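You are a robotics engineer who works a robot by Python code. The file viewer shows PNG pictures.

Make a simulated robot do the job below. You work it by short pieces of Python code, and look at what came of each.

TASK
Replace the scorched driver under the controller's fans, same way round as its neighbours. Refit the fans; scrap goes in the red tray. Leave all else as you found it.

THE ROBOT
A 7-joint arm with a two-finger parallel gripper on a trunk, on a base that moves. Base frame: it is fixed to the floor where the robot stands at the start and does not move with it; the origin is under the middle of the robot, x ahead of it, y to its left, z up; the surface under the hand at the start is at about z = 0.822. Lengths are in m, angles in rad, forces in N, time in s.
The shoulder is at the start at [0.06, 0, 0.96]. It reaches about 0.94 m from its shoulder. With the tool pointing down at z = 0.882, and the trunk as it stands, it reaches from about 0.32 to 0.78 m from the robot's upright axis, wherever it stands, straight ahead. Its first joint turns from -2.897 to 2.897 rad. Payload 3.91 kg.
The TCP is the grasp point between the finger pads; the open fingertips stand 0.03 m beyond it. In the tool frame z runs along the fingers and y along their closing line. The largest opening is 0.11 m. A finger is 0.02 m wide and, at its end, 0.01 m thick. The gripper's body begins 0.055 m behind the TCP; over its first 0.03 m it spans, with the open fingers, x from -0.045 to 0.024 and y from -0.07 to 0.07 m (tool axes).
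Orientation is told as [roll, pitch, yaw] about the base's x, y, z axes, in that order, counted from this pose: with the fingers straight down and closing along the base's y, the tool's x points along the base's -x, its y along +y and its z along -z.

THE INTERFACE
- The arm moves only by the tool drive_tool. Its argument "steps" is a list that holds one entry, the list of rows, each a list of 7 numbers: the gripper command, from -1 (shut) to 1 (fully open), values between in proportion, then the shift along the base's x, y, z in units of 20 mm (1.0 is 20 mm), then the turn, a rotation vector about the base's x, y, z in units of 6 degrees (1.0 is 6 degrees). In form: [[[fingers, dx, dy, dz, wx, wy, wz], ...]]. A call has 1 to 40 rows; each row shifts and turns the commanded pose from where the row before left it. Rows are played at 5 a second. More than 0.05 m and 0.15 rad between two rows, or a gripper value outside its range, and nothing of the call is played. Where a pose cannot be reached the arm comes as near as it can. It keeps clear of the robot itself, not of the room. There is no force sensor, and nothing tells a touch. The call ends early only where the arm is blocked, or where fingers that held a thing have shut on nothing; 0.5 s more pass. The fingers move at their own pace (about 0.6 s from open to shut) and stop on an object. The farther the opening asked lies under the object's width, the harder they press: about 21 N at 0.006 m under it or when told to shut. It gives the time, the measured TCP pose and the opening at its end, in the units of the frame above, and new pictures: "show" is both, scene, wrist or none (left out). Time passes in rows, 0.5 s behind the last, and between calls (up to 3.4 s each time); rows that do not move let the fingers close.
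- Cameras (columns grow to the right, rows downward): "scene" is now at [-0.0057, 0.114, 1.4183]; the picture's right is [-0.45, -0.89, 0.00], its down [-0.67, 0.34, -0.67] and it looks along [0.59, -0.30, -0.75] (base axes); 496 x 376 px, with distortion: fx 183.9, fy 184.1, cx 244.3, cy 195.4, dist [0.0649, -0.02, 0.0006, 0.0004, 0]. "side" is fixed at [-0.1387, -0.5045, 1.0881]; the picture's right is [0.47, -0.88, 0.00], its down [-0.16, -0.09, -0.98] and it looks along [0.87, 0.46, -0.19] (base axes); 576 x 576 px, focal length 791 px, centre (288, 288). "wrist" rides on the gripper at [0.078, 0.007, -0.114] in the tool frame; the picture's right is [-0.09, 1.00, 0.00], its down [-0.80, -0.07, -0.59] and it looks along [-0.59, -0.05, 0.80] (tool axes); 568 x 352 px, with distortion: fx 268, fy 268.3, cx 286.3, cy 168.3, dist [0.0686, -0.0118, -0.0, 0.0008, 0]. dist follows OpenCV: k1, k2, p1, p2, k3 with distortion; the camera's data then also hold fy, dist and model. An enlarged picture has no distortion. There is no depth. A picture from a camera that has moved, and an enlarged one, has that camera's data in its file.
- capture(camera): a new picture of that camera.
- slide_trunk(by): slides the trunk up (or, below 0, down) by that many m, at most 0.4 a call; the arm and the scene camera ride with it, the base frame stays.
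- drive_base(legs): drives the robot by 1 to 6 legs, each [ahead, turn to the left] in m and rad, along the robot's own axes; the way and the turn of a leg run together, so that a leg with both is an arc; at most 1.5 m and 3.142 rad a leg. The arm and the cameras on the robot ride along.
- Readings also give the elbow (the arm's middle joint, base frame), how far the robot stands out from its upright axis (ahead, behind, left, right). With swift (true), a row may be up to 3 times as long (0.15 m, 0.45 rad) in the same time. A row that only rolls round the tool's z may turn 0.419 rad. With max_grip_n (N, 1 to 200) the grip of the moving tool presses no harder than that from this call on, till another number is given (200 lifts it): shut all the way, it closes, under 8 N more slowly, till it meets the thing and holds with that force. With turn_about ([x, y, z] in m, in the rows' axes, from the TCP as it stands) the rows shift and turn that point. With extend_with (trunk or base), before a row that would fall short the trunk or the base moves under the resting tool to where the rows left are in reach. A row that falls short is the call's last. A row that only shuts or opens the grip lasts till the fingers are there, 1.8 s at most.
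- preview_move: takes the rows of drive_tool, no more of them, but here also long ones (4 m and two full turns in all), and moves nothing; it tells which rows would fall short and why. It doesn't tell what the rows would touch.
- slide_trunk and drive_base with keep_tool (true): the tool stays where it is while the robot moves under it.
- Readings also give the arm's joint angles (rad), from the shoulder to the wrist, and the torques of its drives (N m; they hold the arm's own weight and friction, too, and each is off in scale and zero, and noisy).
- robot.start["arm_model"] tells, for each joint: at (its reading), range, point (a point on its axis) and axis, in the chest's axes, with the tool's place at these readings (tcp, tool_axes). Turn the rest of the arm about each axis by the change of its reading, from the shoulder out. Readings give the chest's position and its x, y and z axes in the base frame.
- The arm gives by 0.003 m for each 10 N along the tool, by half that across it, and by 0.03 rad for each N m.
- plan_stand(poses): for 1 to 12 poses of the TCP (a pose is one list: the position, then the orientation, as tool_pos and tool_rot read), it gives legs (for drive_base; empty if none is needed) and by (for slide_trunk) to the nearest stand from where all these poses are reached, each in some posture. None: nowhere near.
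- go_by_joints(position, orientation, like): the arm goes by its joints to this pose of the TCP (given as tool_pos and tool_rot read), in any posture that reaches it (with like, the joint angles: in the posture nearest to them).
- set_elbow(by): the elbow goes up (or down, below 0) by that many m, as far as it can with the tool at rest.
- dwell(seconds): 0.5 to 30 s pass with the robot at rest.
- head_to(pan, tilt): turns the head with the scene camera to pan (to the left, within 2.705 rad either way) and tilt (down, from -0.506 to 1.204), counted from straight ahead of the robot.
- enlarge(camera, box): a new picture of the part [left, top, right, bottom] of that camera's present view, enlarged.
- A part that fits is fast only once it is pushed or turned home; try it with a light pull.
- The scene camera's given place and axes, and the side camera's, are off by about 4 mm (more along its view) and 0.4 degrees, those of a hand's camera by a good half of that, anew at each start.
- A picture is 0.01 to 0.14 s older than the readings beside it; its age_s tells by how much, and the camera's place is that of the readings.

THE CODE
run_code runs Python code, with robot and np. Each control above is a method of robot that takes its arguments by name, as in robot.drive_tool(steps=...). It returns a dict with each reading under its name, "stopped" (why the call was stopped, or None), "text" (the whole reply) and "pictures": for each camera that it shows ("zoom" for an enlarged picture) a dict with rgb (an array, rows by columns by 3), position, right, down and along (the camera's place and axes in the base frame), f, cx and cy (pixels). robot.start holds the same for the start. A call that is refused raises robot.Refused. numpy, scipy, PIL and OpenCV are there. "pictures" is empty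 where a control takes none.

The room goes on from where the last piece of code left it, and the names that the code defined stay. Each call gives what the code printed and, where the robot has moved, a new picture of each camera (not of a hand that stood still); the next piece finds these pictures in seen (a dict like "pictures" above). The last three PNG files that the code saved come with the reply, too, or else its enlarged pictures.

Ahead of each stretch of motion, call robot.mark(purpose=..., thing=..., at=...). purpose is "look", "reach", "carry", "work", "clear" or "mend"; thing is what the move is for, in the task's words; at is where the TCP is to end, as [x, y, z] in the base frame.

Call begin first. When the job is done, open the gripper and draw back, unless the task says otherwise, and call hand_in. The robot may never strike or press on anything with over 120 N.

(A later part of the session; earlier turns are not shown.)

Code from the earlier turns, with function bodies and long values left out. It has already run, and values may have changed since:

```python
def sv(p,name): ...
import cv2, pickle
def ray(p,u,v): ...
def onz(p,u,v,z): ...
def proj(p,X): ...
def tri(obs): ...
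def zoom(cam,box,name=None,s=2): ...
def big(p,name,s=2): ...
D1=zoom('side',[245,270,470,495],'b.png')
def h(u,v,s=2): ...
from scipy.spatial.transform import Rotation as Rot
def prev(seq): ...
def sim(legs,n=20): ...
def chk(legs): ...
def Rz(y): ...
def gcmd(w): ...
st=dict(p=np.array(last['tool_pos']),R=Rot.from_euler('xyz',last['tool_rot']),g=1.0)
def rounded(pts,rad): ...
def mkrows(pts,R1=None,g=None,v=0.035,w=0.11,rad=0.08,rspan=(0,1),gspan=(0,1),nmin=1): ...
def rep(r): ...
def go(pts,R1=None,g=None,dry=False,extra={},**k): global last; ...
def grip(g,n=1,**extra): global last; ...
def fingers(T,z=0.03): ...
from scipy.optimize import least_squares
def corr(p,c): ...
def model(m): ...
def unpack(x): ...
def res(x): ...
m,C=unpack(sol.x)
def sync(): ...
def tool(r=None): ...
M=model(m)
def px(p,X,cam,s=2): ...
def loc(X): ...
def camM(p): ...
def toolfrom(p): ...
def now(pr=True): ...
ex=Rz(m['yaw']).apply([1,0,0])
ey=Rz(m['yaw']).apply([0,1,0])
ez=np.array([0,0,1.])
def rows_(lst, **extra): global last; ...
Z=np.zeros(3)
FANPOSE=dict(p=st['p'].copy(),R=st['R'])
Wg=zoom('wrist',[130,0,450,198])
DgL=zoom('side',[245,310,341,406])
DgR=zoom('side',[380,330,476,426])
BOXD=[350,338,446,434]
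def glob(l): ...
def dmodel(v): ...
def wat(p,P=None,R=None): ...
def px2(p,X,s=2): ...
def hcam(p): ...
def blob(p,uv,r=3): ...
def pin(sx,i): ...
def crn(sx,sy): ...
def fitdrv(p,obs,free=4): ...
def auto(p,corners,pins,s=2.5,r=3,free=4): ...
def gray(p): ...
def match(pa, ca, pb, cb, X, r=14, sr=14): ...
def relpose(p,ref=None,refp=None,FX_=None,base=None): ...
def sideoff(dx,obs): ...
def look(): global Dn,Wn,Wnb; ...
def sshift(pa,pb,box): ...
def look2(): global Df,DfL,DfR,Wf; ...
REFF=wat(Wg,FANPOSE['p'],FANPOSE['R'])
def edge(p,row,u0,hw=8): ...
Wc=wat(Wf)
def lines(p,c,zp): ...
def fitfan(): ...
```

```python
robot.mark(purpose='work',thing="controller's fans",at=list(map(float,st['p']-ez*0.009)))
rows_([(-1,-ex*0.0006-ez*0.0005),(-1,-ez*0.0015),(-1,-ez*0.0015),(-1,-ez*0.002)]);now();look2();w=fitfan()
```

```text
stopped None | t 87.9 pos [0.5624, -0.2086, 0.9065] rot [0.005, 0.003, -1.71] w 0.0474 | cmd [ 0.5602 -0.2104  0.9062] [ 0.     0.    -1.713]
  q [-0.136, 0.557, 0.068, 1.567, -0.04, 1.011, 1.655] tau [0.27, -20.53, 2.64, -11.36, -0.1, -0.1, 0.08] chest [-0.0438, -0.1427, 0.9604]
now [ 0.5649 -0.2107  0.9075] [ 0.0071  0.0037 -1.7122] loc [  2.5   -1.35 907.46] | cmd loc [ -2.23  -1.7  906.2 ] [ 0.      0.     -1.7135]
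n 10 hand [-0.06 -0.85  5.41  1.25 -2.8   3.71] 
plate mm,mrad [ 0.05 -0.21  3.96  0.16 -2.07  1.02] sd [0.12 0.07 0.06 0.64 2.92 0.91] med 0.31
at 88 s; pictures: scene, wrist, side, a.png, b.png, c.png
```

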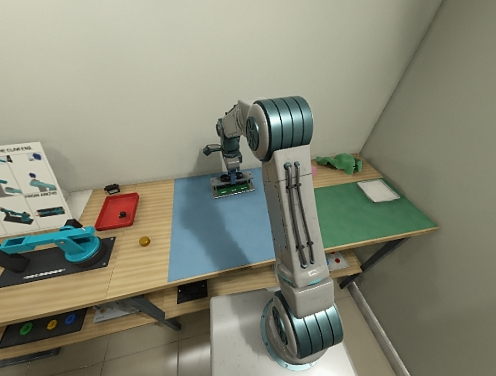

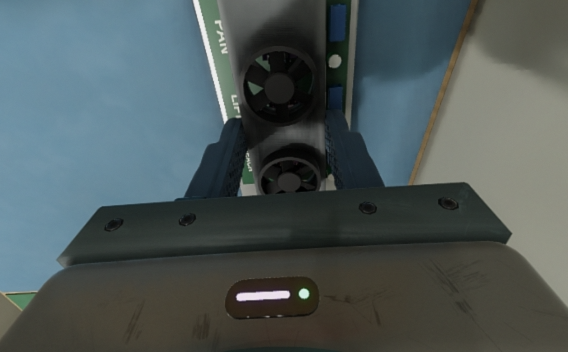

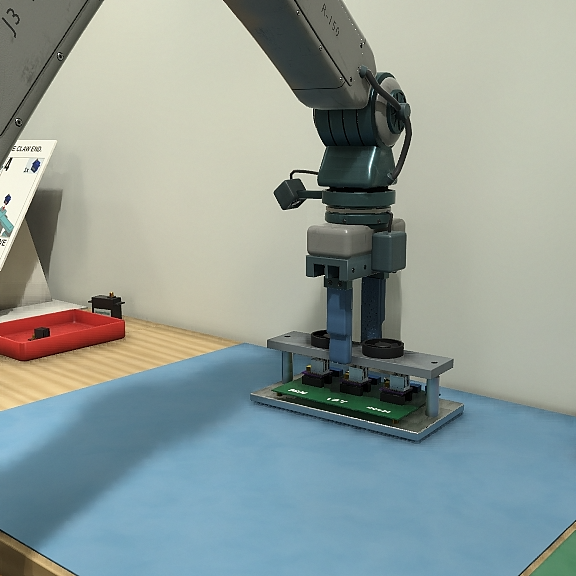

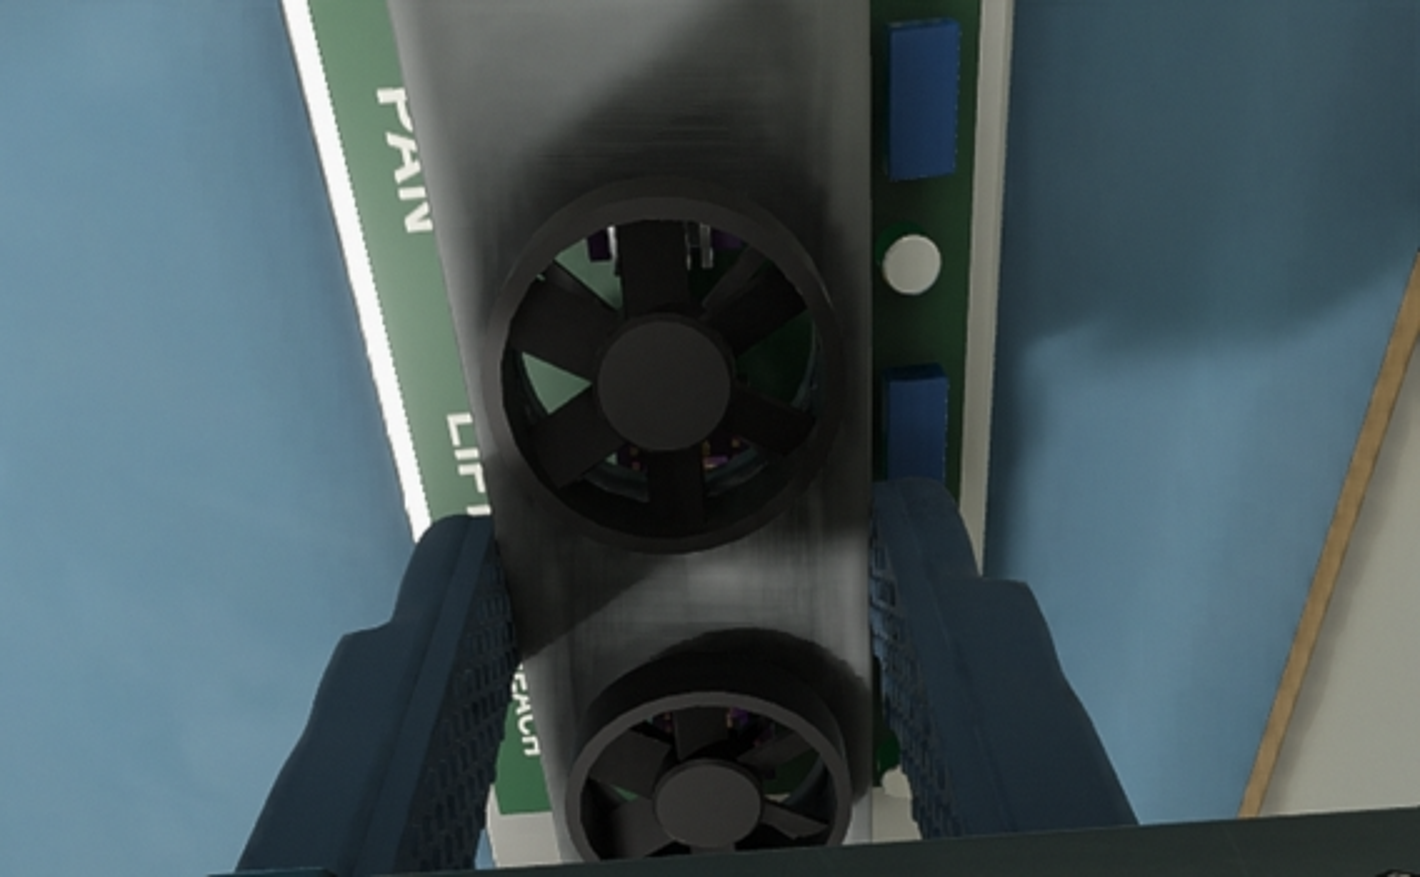

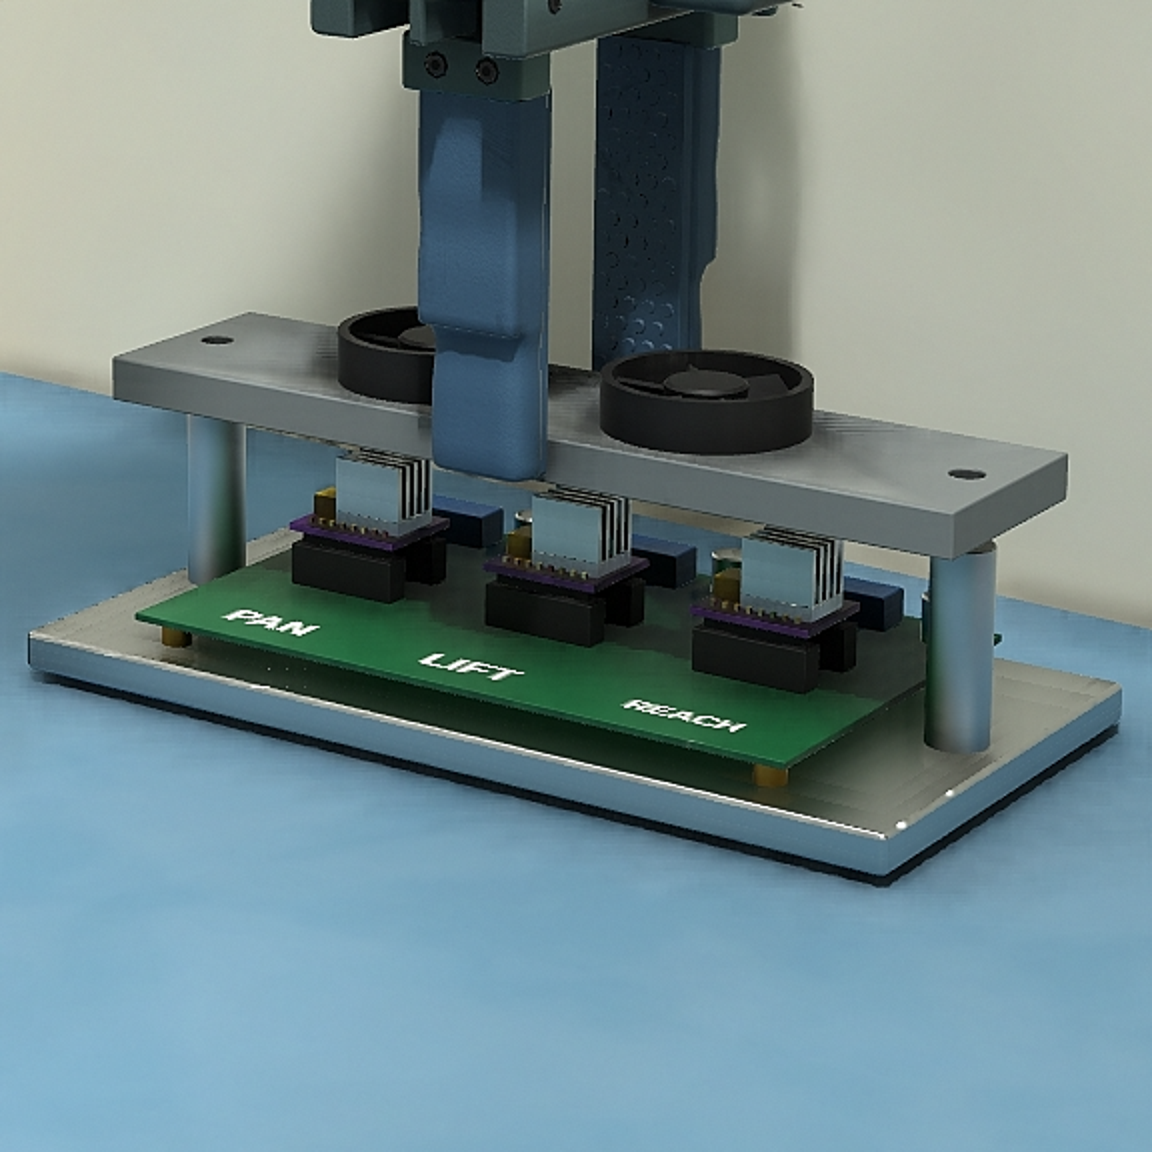

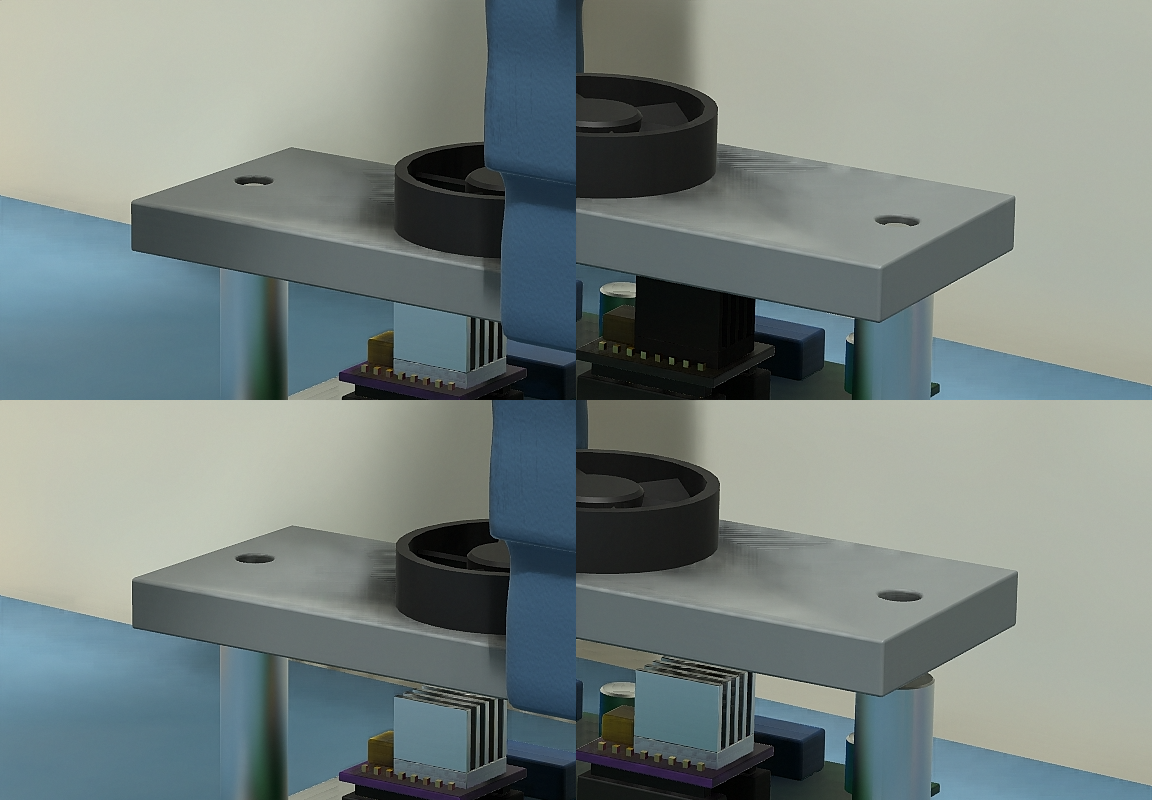

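```python
rows_([(-1,-ez*0.002),(-1,-ez*0.002),(-1,-ez*0.002),(-1,-ez*0.002)]);now();look2();w=fitfan()
```

```text
stopped None | t 88.9 pos [0.562, -0.2082, 0.9019] rot [0.007, 0.003, -1.714] w 0.0474 | cmd [ 0.5602 -0.2104  0.8982] [ 0.     0.    -1.713]
  q [-0.136, 0.565, 0.068, 1.571, -0.038, 1.002, 1.653] tau [1.02, -13.43, 1.81, -6.43, -0.4, -0.02, 0.06] chest [-0.0454, -0.1435, 0.9615]
now [ 0.5652 -0.2085  0.9032] [ 0.0069  0.0052 -1.7113] loc [  2.46   0.82 903.25] | cmd loc [ -2.23  -1.7  898.2 ] [ 0.      0.     -1.7135]
n 10 hand [ 0.05 -0.59  1.45  1.45 -2.37  3.44] 
plate mm,mrad [ 0.14  0.04 -0.03  0.4  -1.94  0.69] sd [0.12 0.07 0.06 0.68 2.88 0.9 ] med 0.34
at 89 s; pictures: scene, wrist, side, a.png, b.png, c.png
```

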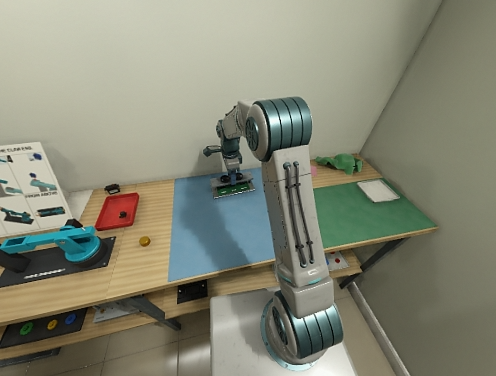

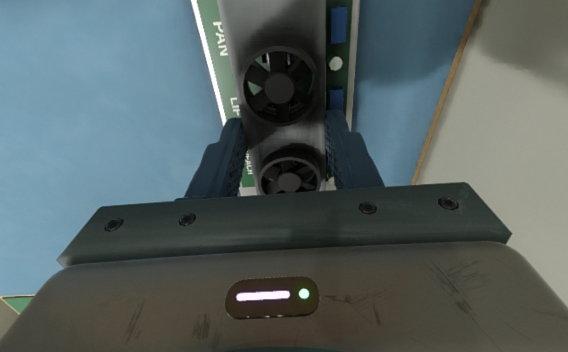

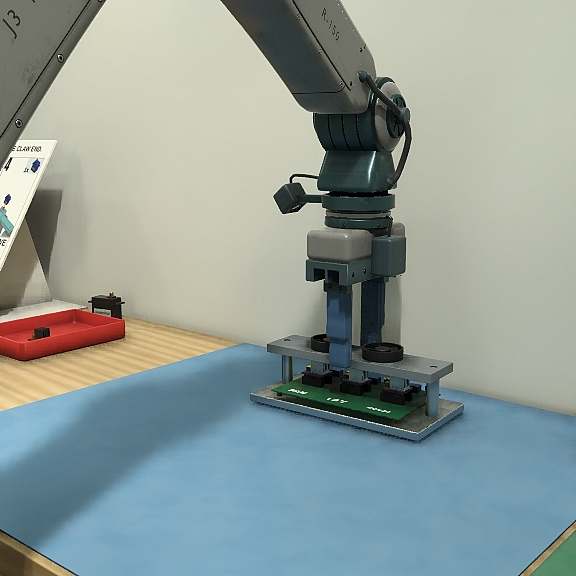

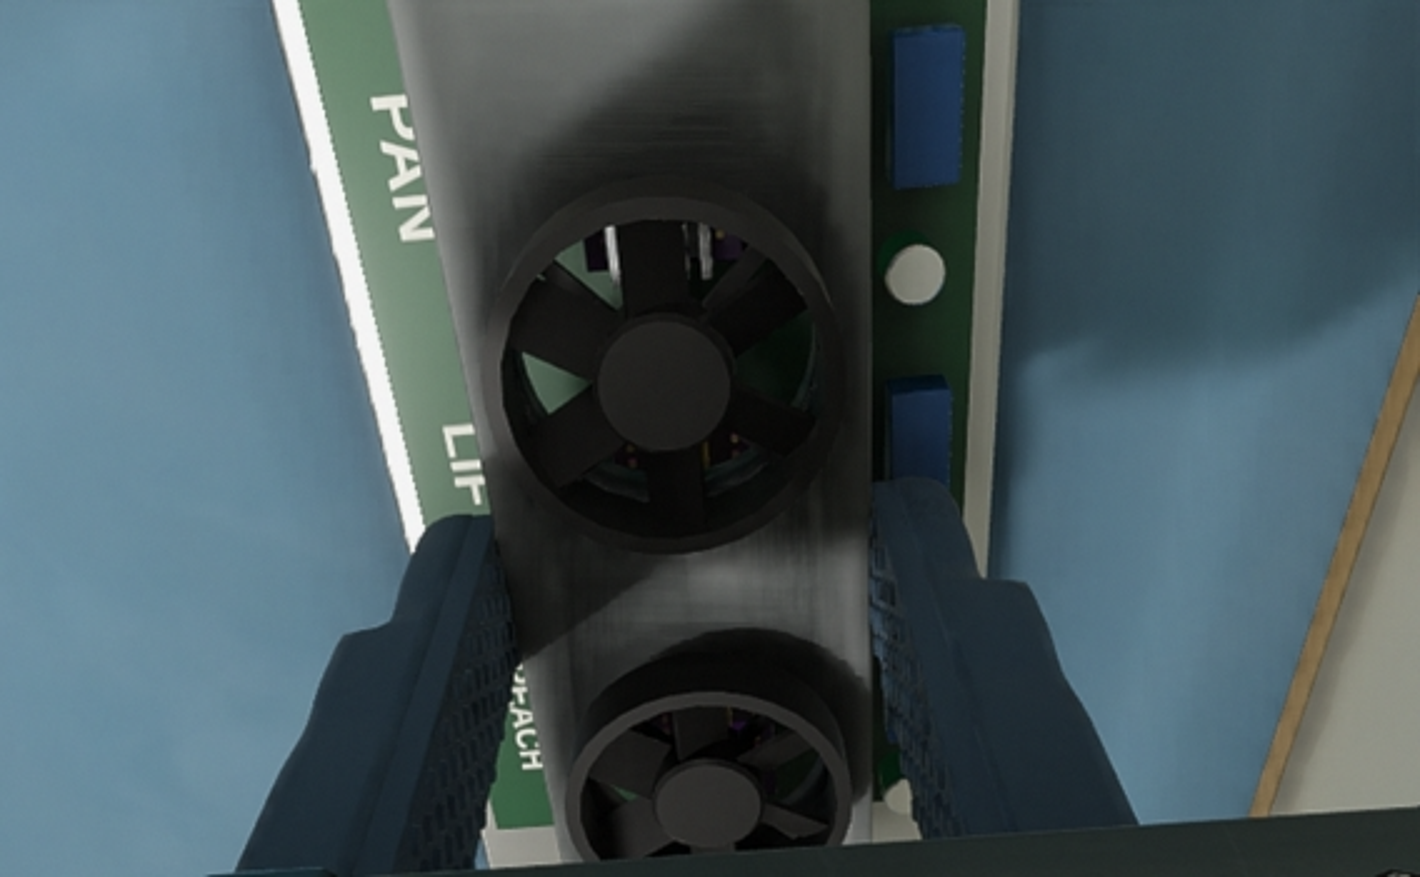

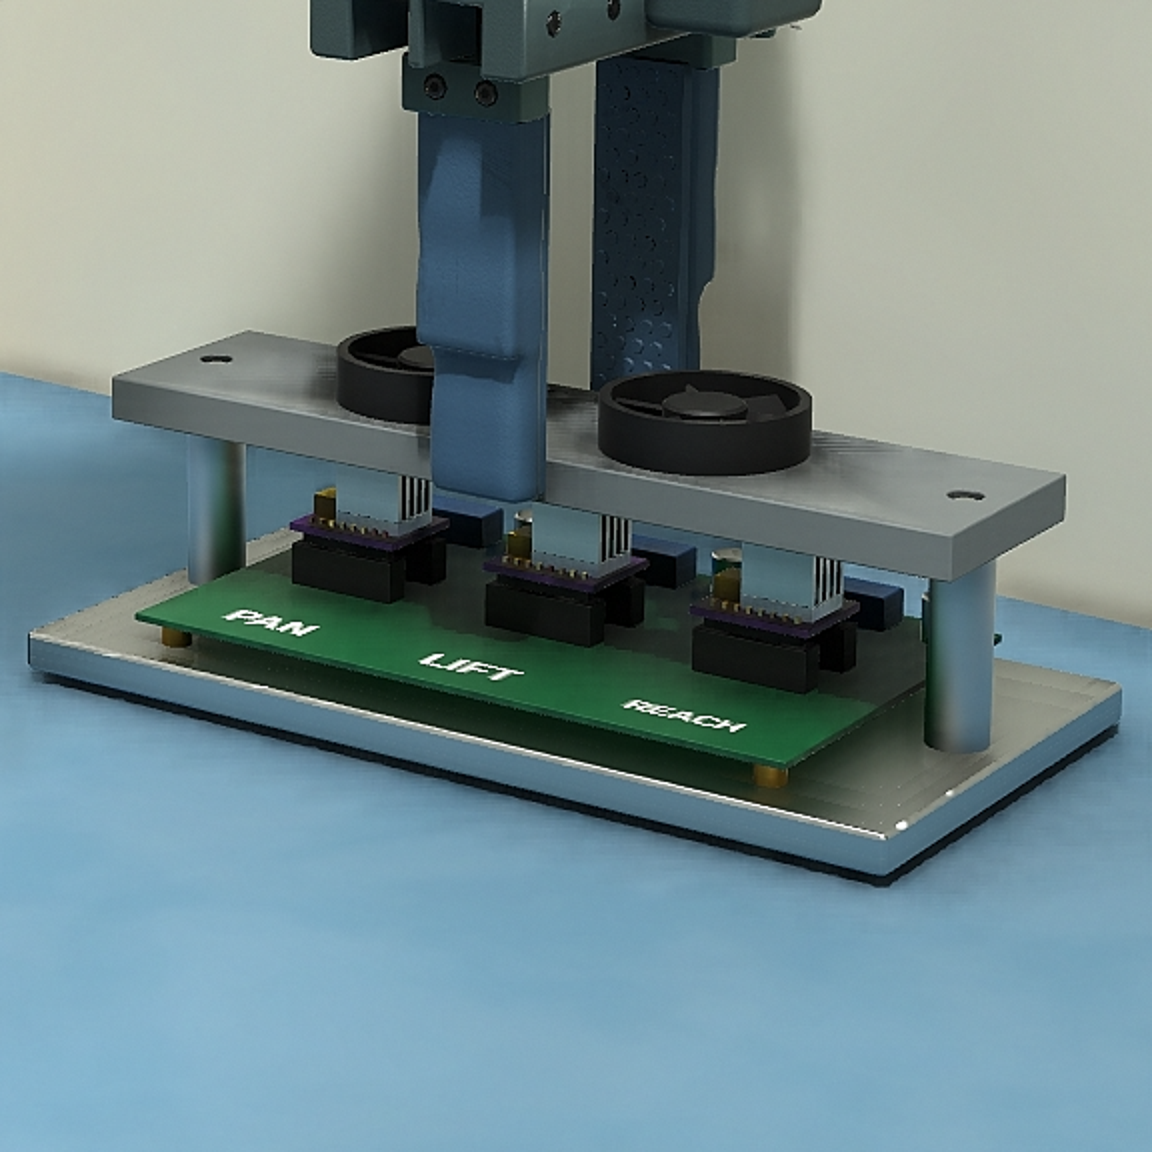

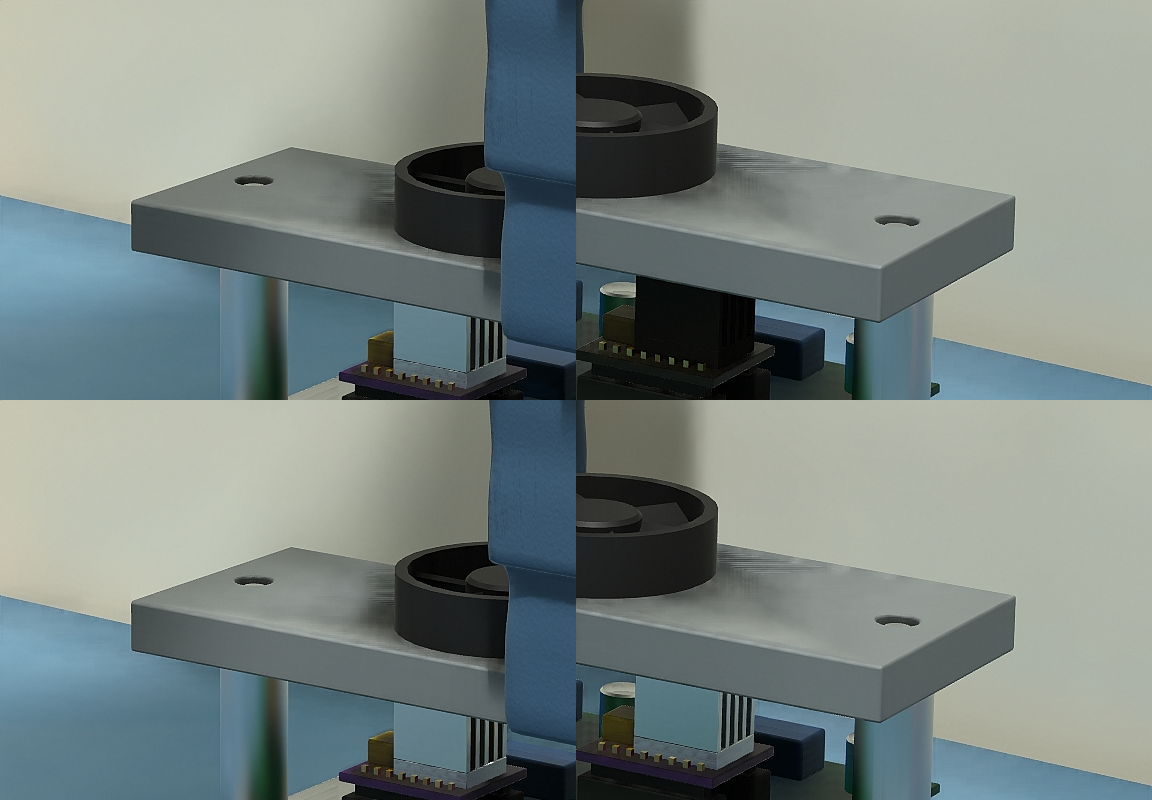

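```python
rows_([(-1,ez*0.0025),(-1,ez*0.0018),(-1,ez*0.001)]);now();look2();w=fitfan()
import os
for f in ('a.png','b.png'): os.remove(f)
```

```text
stopped None | t 90.3 pos [0.562, -0.2082, 0.9019] rot [0.005, 0.002, -1.712] w 0.0474 | cmd [ 0.5602 -0.2104  0.9035] [ 0.     0.    -1.713]
  q [-0.138, 0.562, 0.066, 1.573, -0.038, 1.002, 1.655] tau [0.1, -23.93, 2.7, -13.57, -0.16, -0.23, 0.12] chest [-0.0446, -0.1444, 0.9601]
now [ 0.5653 -0.2086  0.9033] [ 0.0062  0.005  -1.7114] loc [  2.57   0.82 903.27] | cmd loc [ -2.23  -1.7  903.5 ] [ 0.      0.     -1.7135]
n 9 hand [-0.04 -0.64  1.43  1.53 -2.95  3.26] 
plate mm,mrad [ 0.06 -0.01 -0.01  0.22 -2.51  0.4 ] sd [0.12 0.07 0.06 0.66 2.92 0.94] med 0.3
at 90 s; pictures: scene, wrist, side, c.png
```

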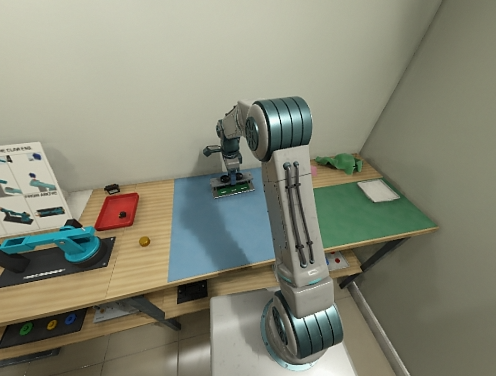

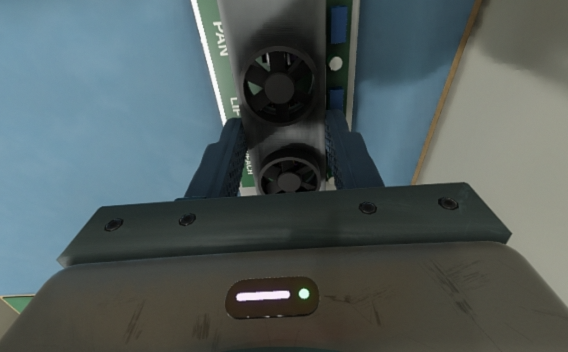

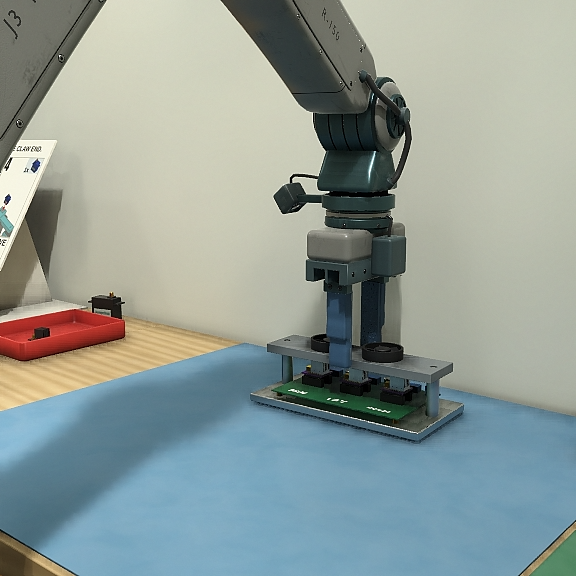

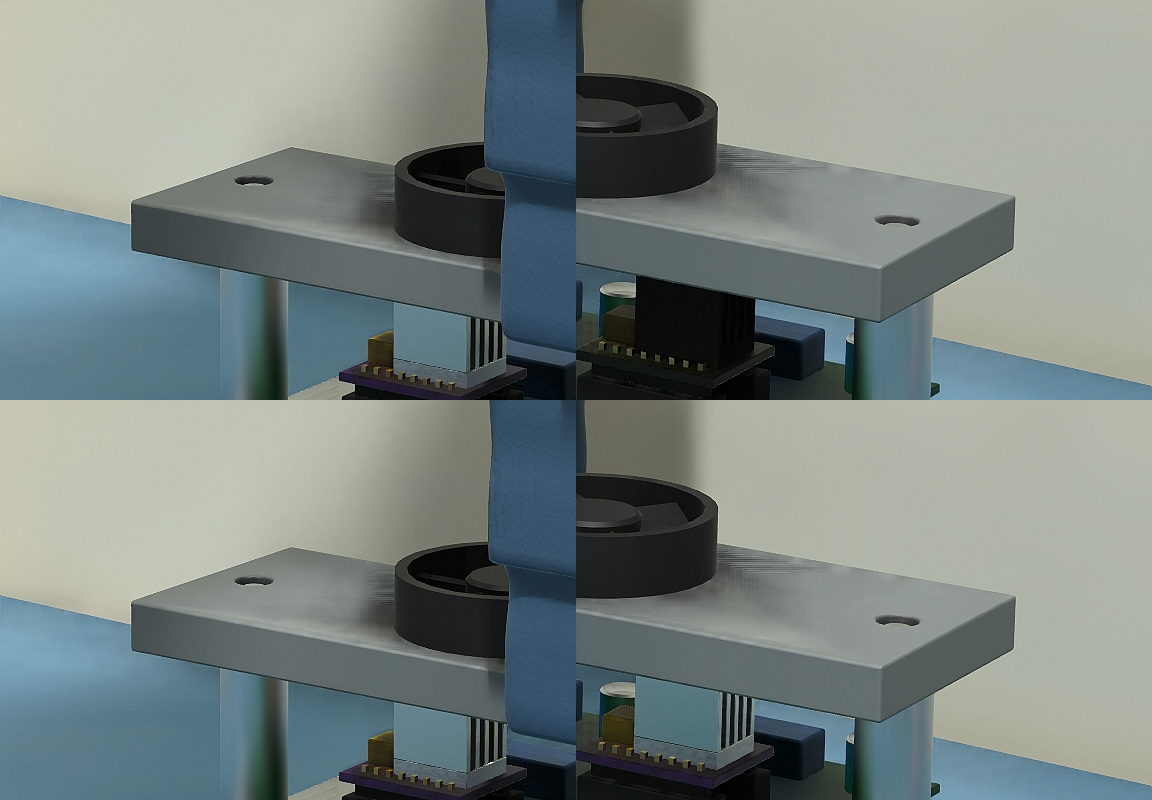

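```python
END=np.array([0.44,-0.25,1.02])
robot.mark(purpose='clear',thing="controller's fans",at=list(map(float,END)))
rows_([(-1,-ez*0.0012),(gcmd(0.068),Z)])
go([st['p']+ez*0.075,END],g=1.0,v=0.028,rad=0.04,gspan=(0.1,0.8))
De=zoom('side',[245,270,470,495],'a.png');De2=zoom('side',BOXD,'b.png');Se=zoom('scene',[0,110,280,322],'c.png')
for n,b in dict(plateL=(100,320,300,440),plateR=(900,460,1090,590),baseL=(15,590,220,690),baseR=(740,730,980,890)).items(): print(n,sshift(D1,De,b))
```

```text
stopped None | t 91.6 pos [0.5623, -0.2085, 0.9019] rot [0.005, 0.002, -1.71] w 0.0681 | cmd [ 0.5602 -0.2104  0.9023] [ 0.     0.    -1.713]
  q [-0.138, 0.564, 0.066, 1.573, -0.038, 1.0, 1.653] tau [0.51, -20.31, 2.71, -11.11, -0.11, -0.14, 0.04] chest [-0.0448, -0.1445, 0.9602]
stopped None | t 94.0 pos [0.4409, -0.2492, 1.0188] rot [0.006, 0.005, -1.71] w 0.1078 | cmd [ 0.44 -0.25  1.02] [ 0.     0.    -1.713]
  q [-0.042, 0.168, 0.028, 1.812, 0.002, 1.155, 1.508] tau [0.2, -12.69, 2.51, -12.41, -0.18, 0.01, 0.1] chest [-0.0448, -0.1445, 0.9602]
plateL (array([ 0.18770647, -0.2424861 ]), np.float32(0.947499))
plateR (array([0.4219819, 0.3772895]), np.float32(0.92100614))
baseL (array([-0.34300295,  0.22327806]), np.float32(0.8790759))
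baseR (array([-0.13312499,  0.09377525]), np.float32(0.88565475))
at 94 s; pictures: scene, wrist, side, a.png, b.png, c.png
```

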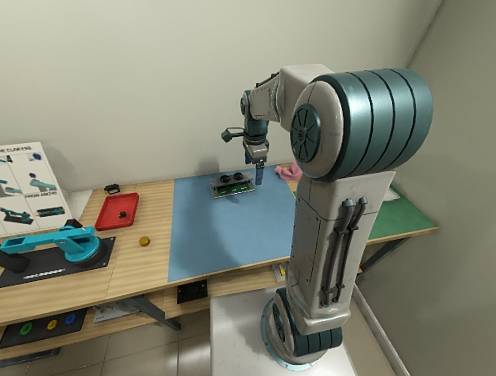

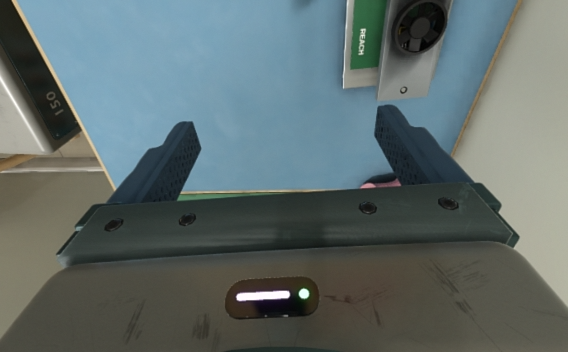

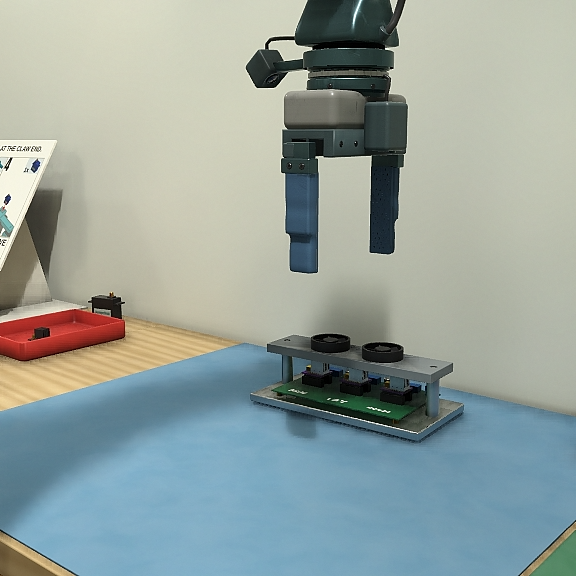

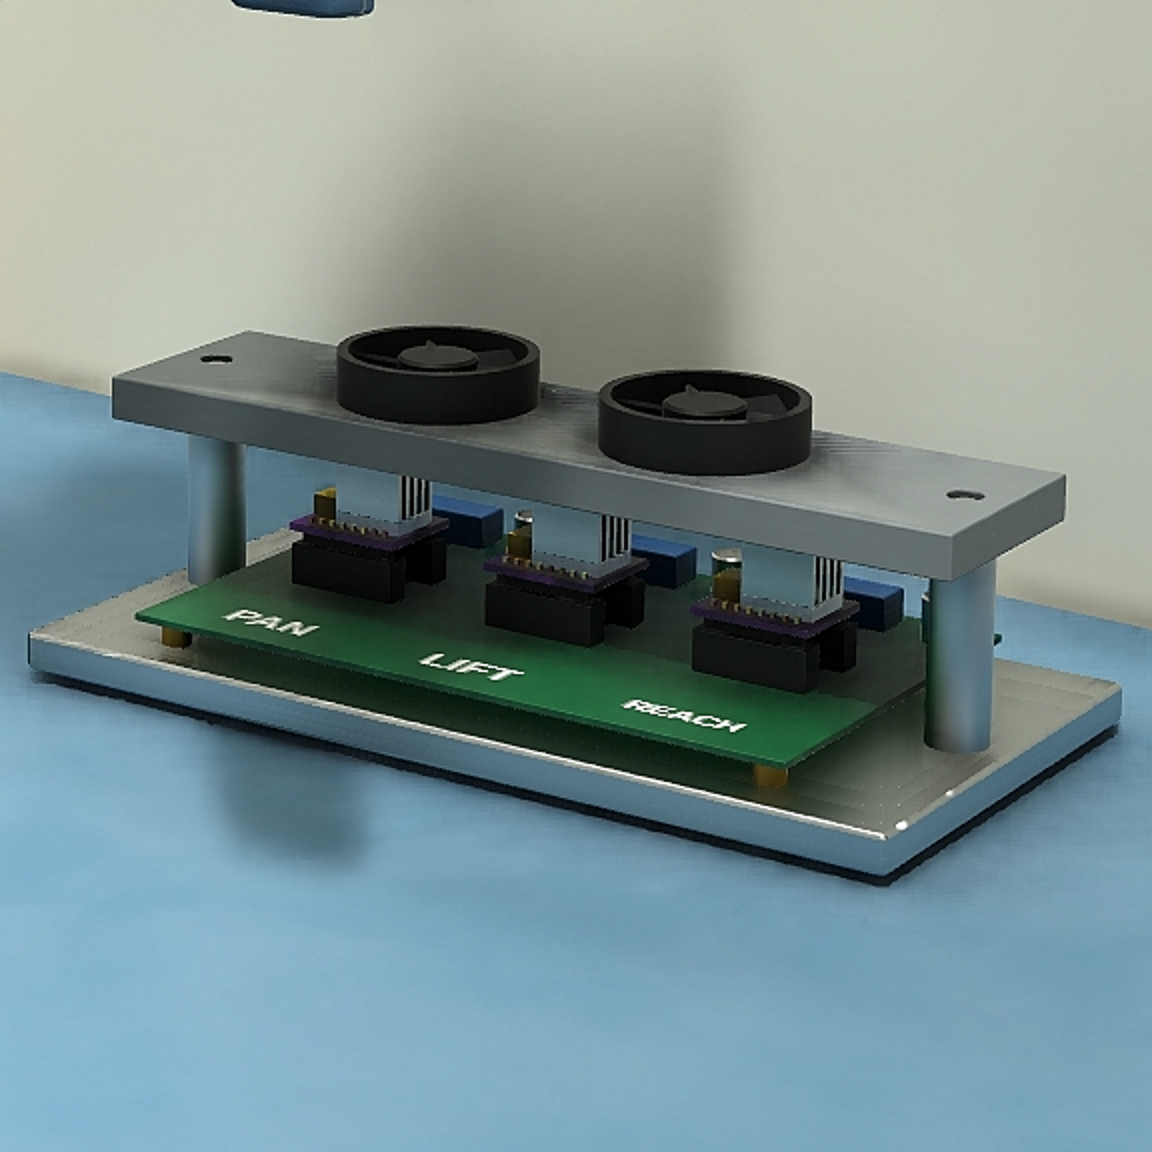

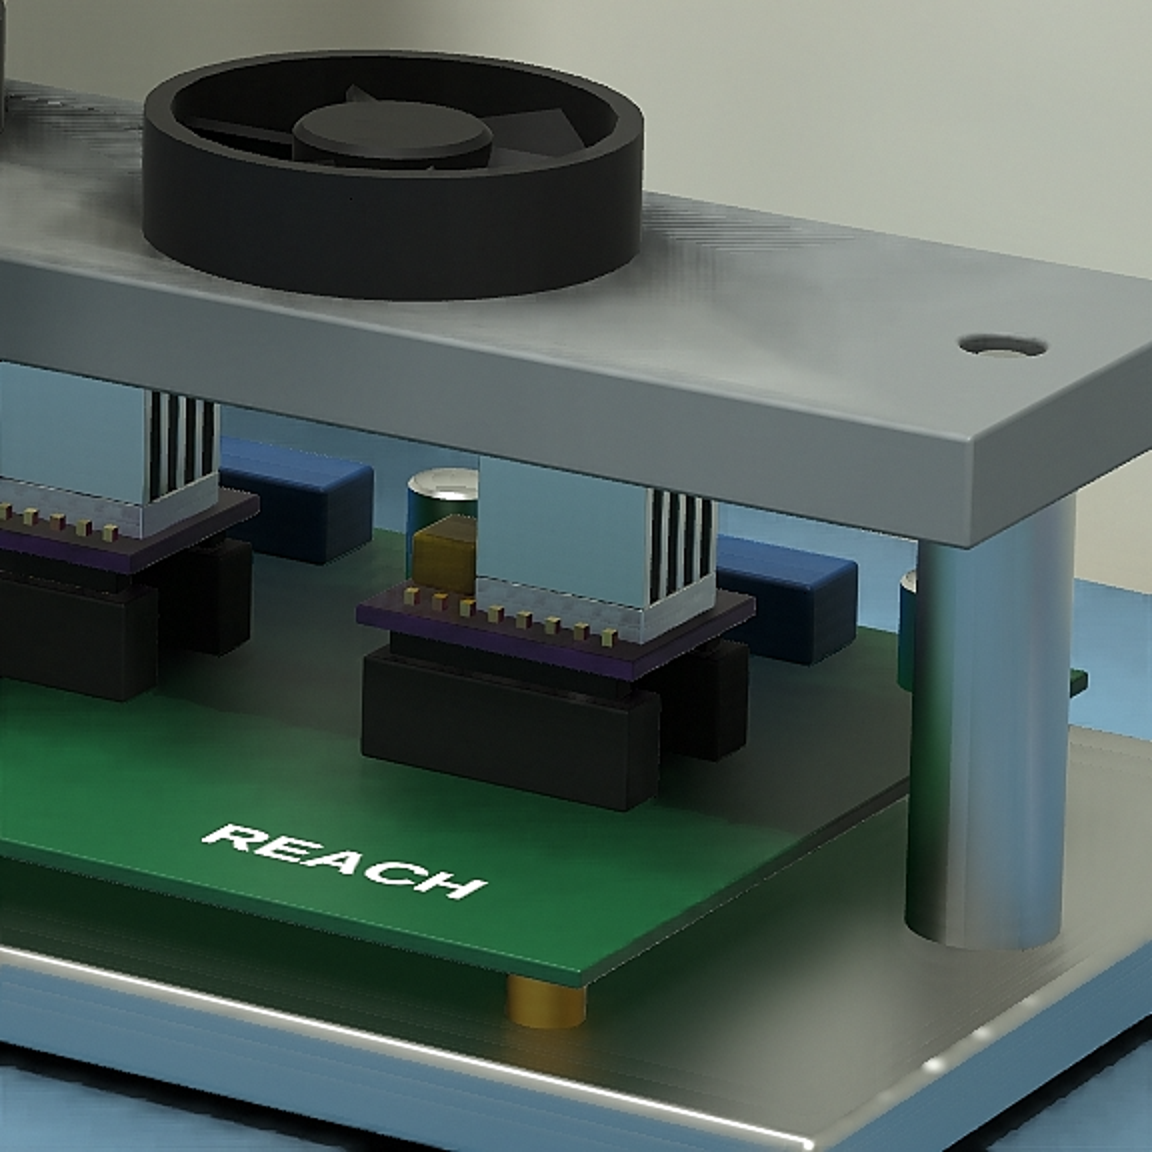

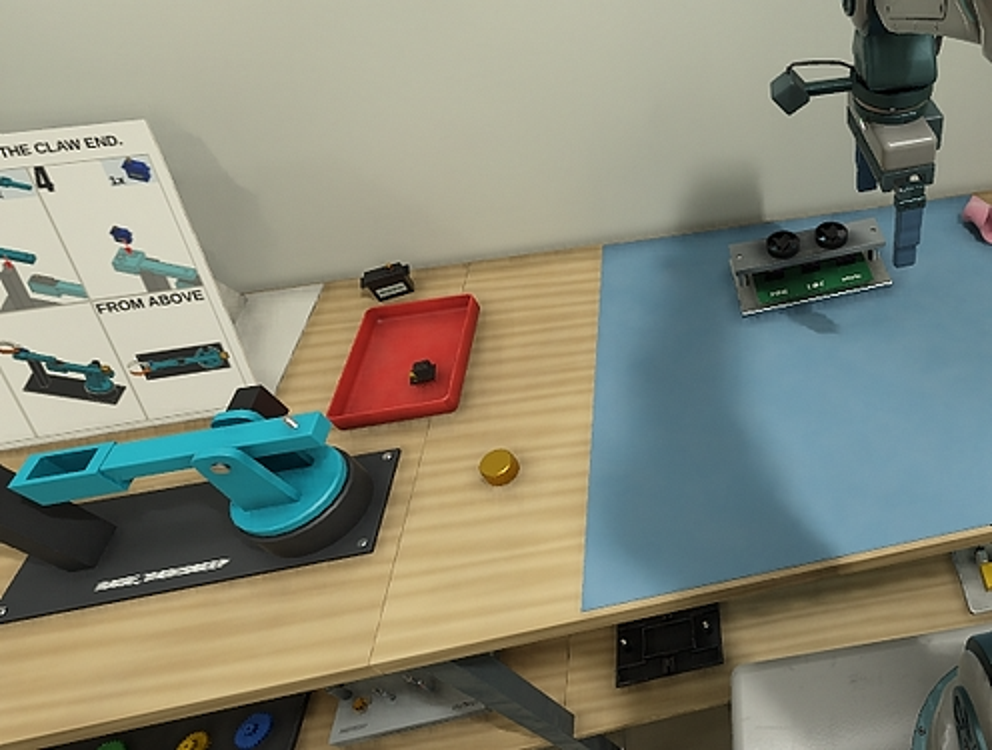

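Request:
hand_in()

```text
Handed in.
```

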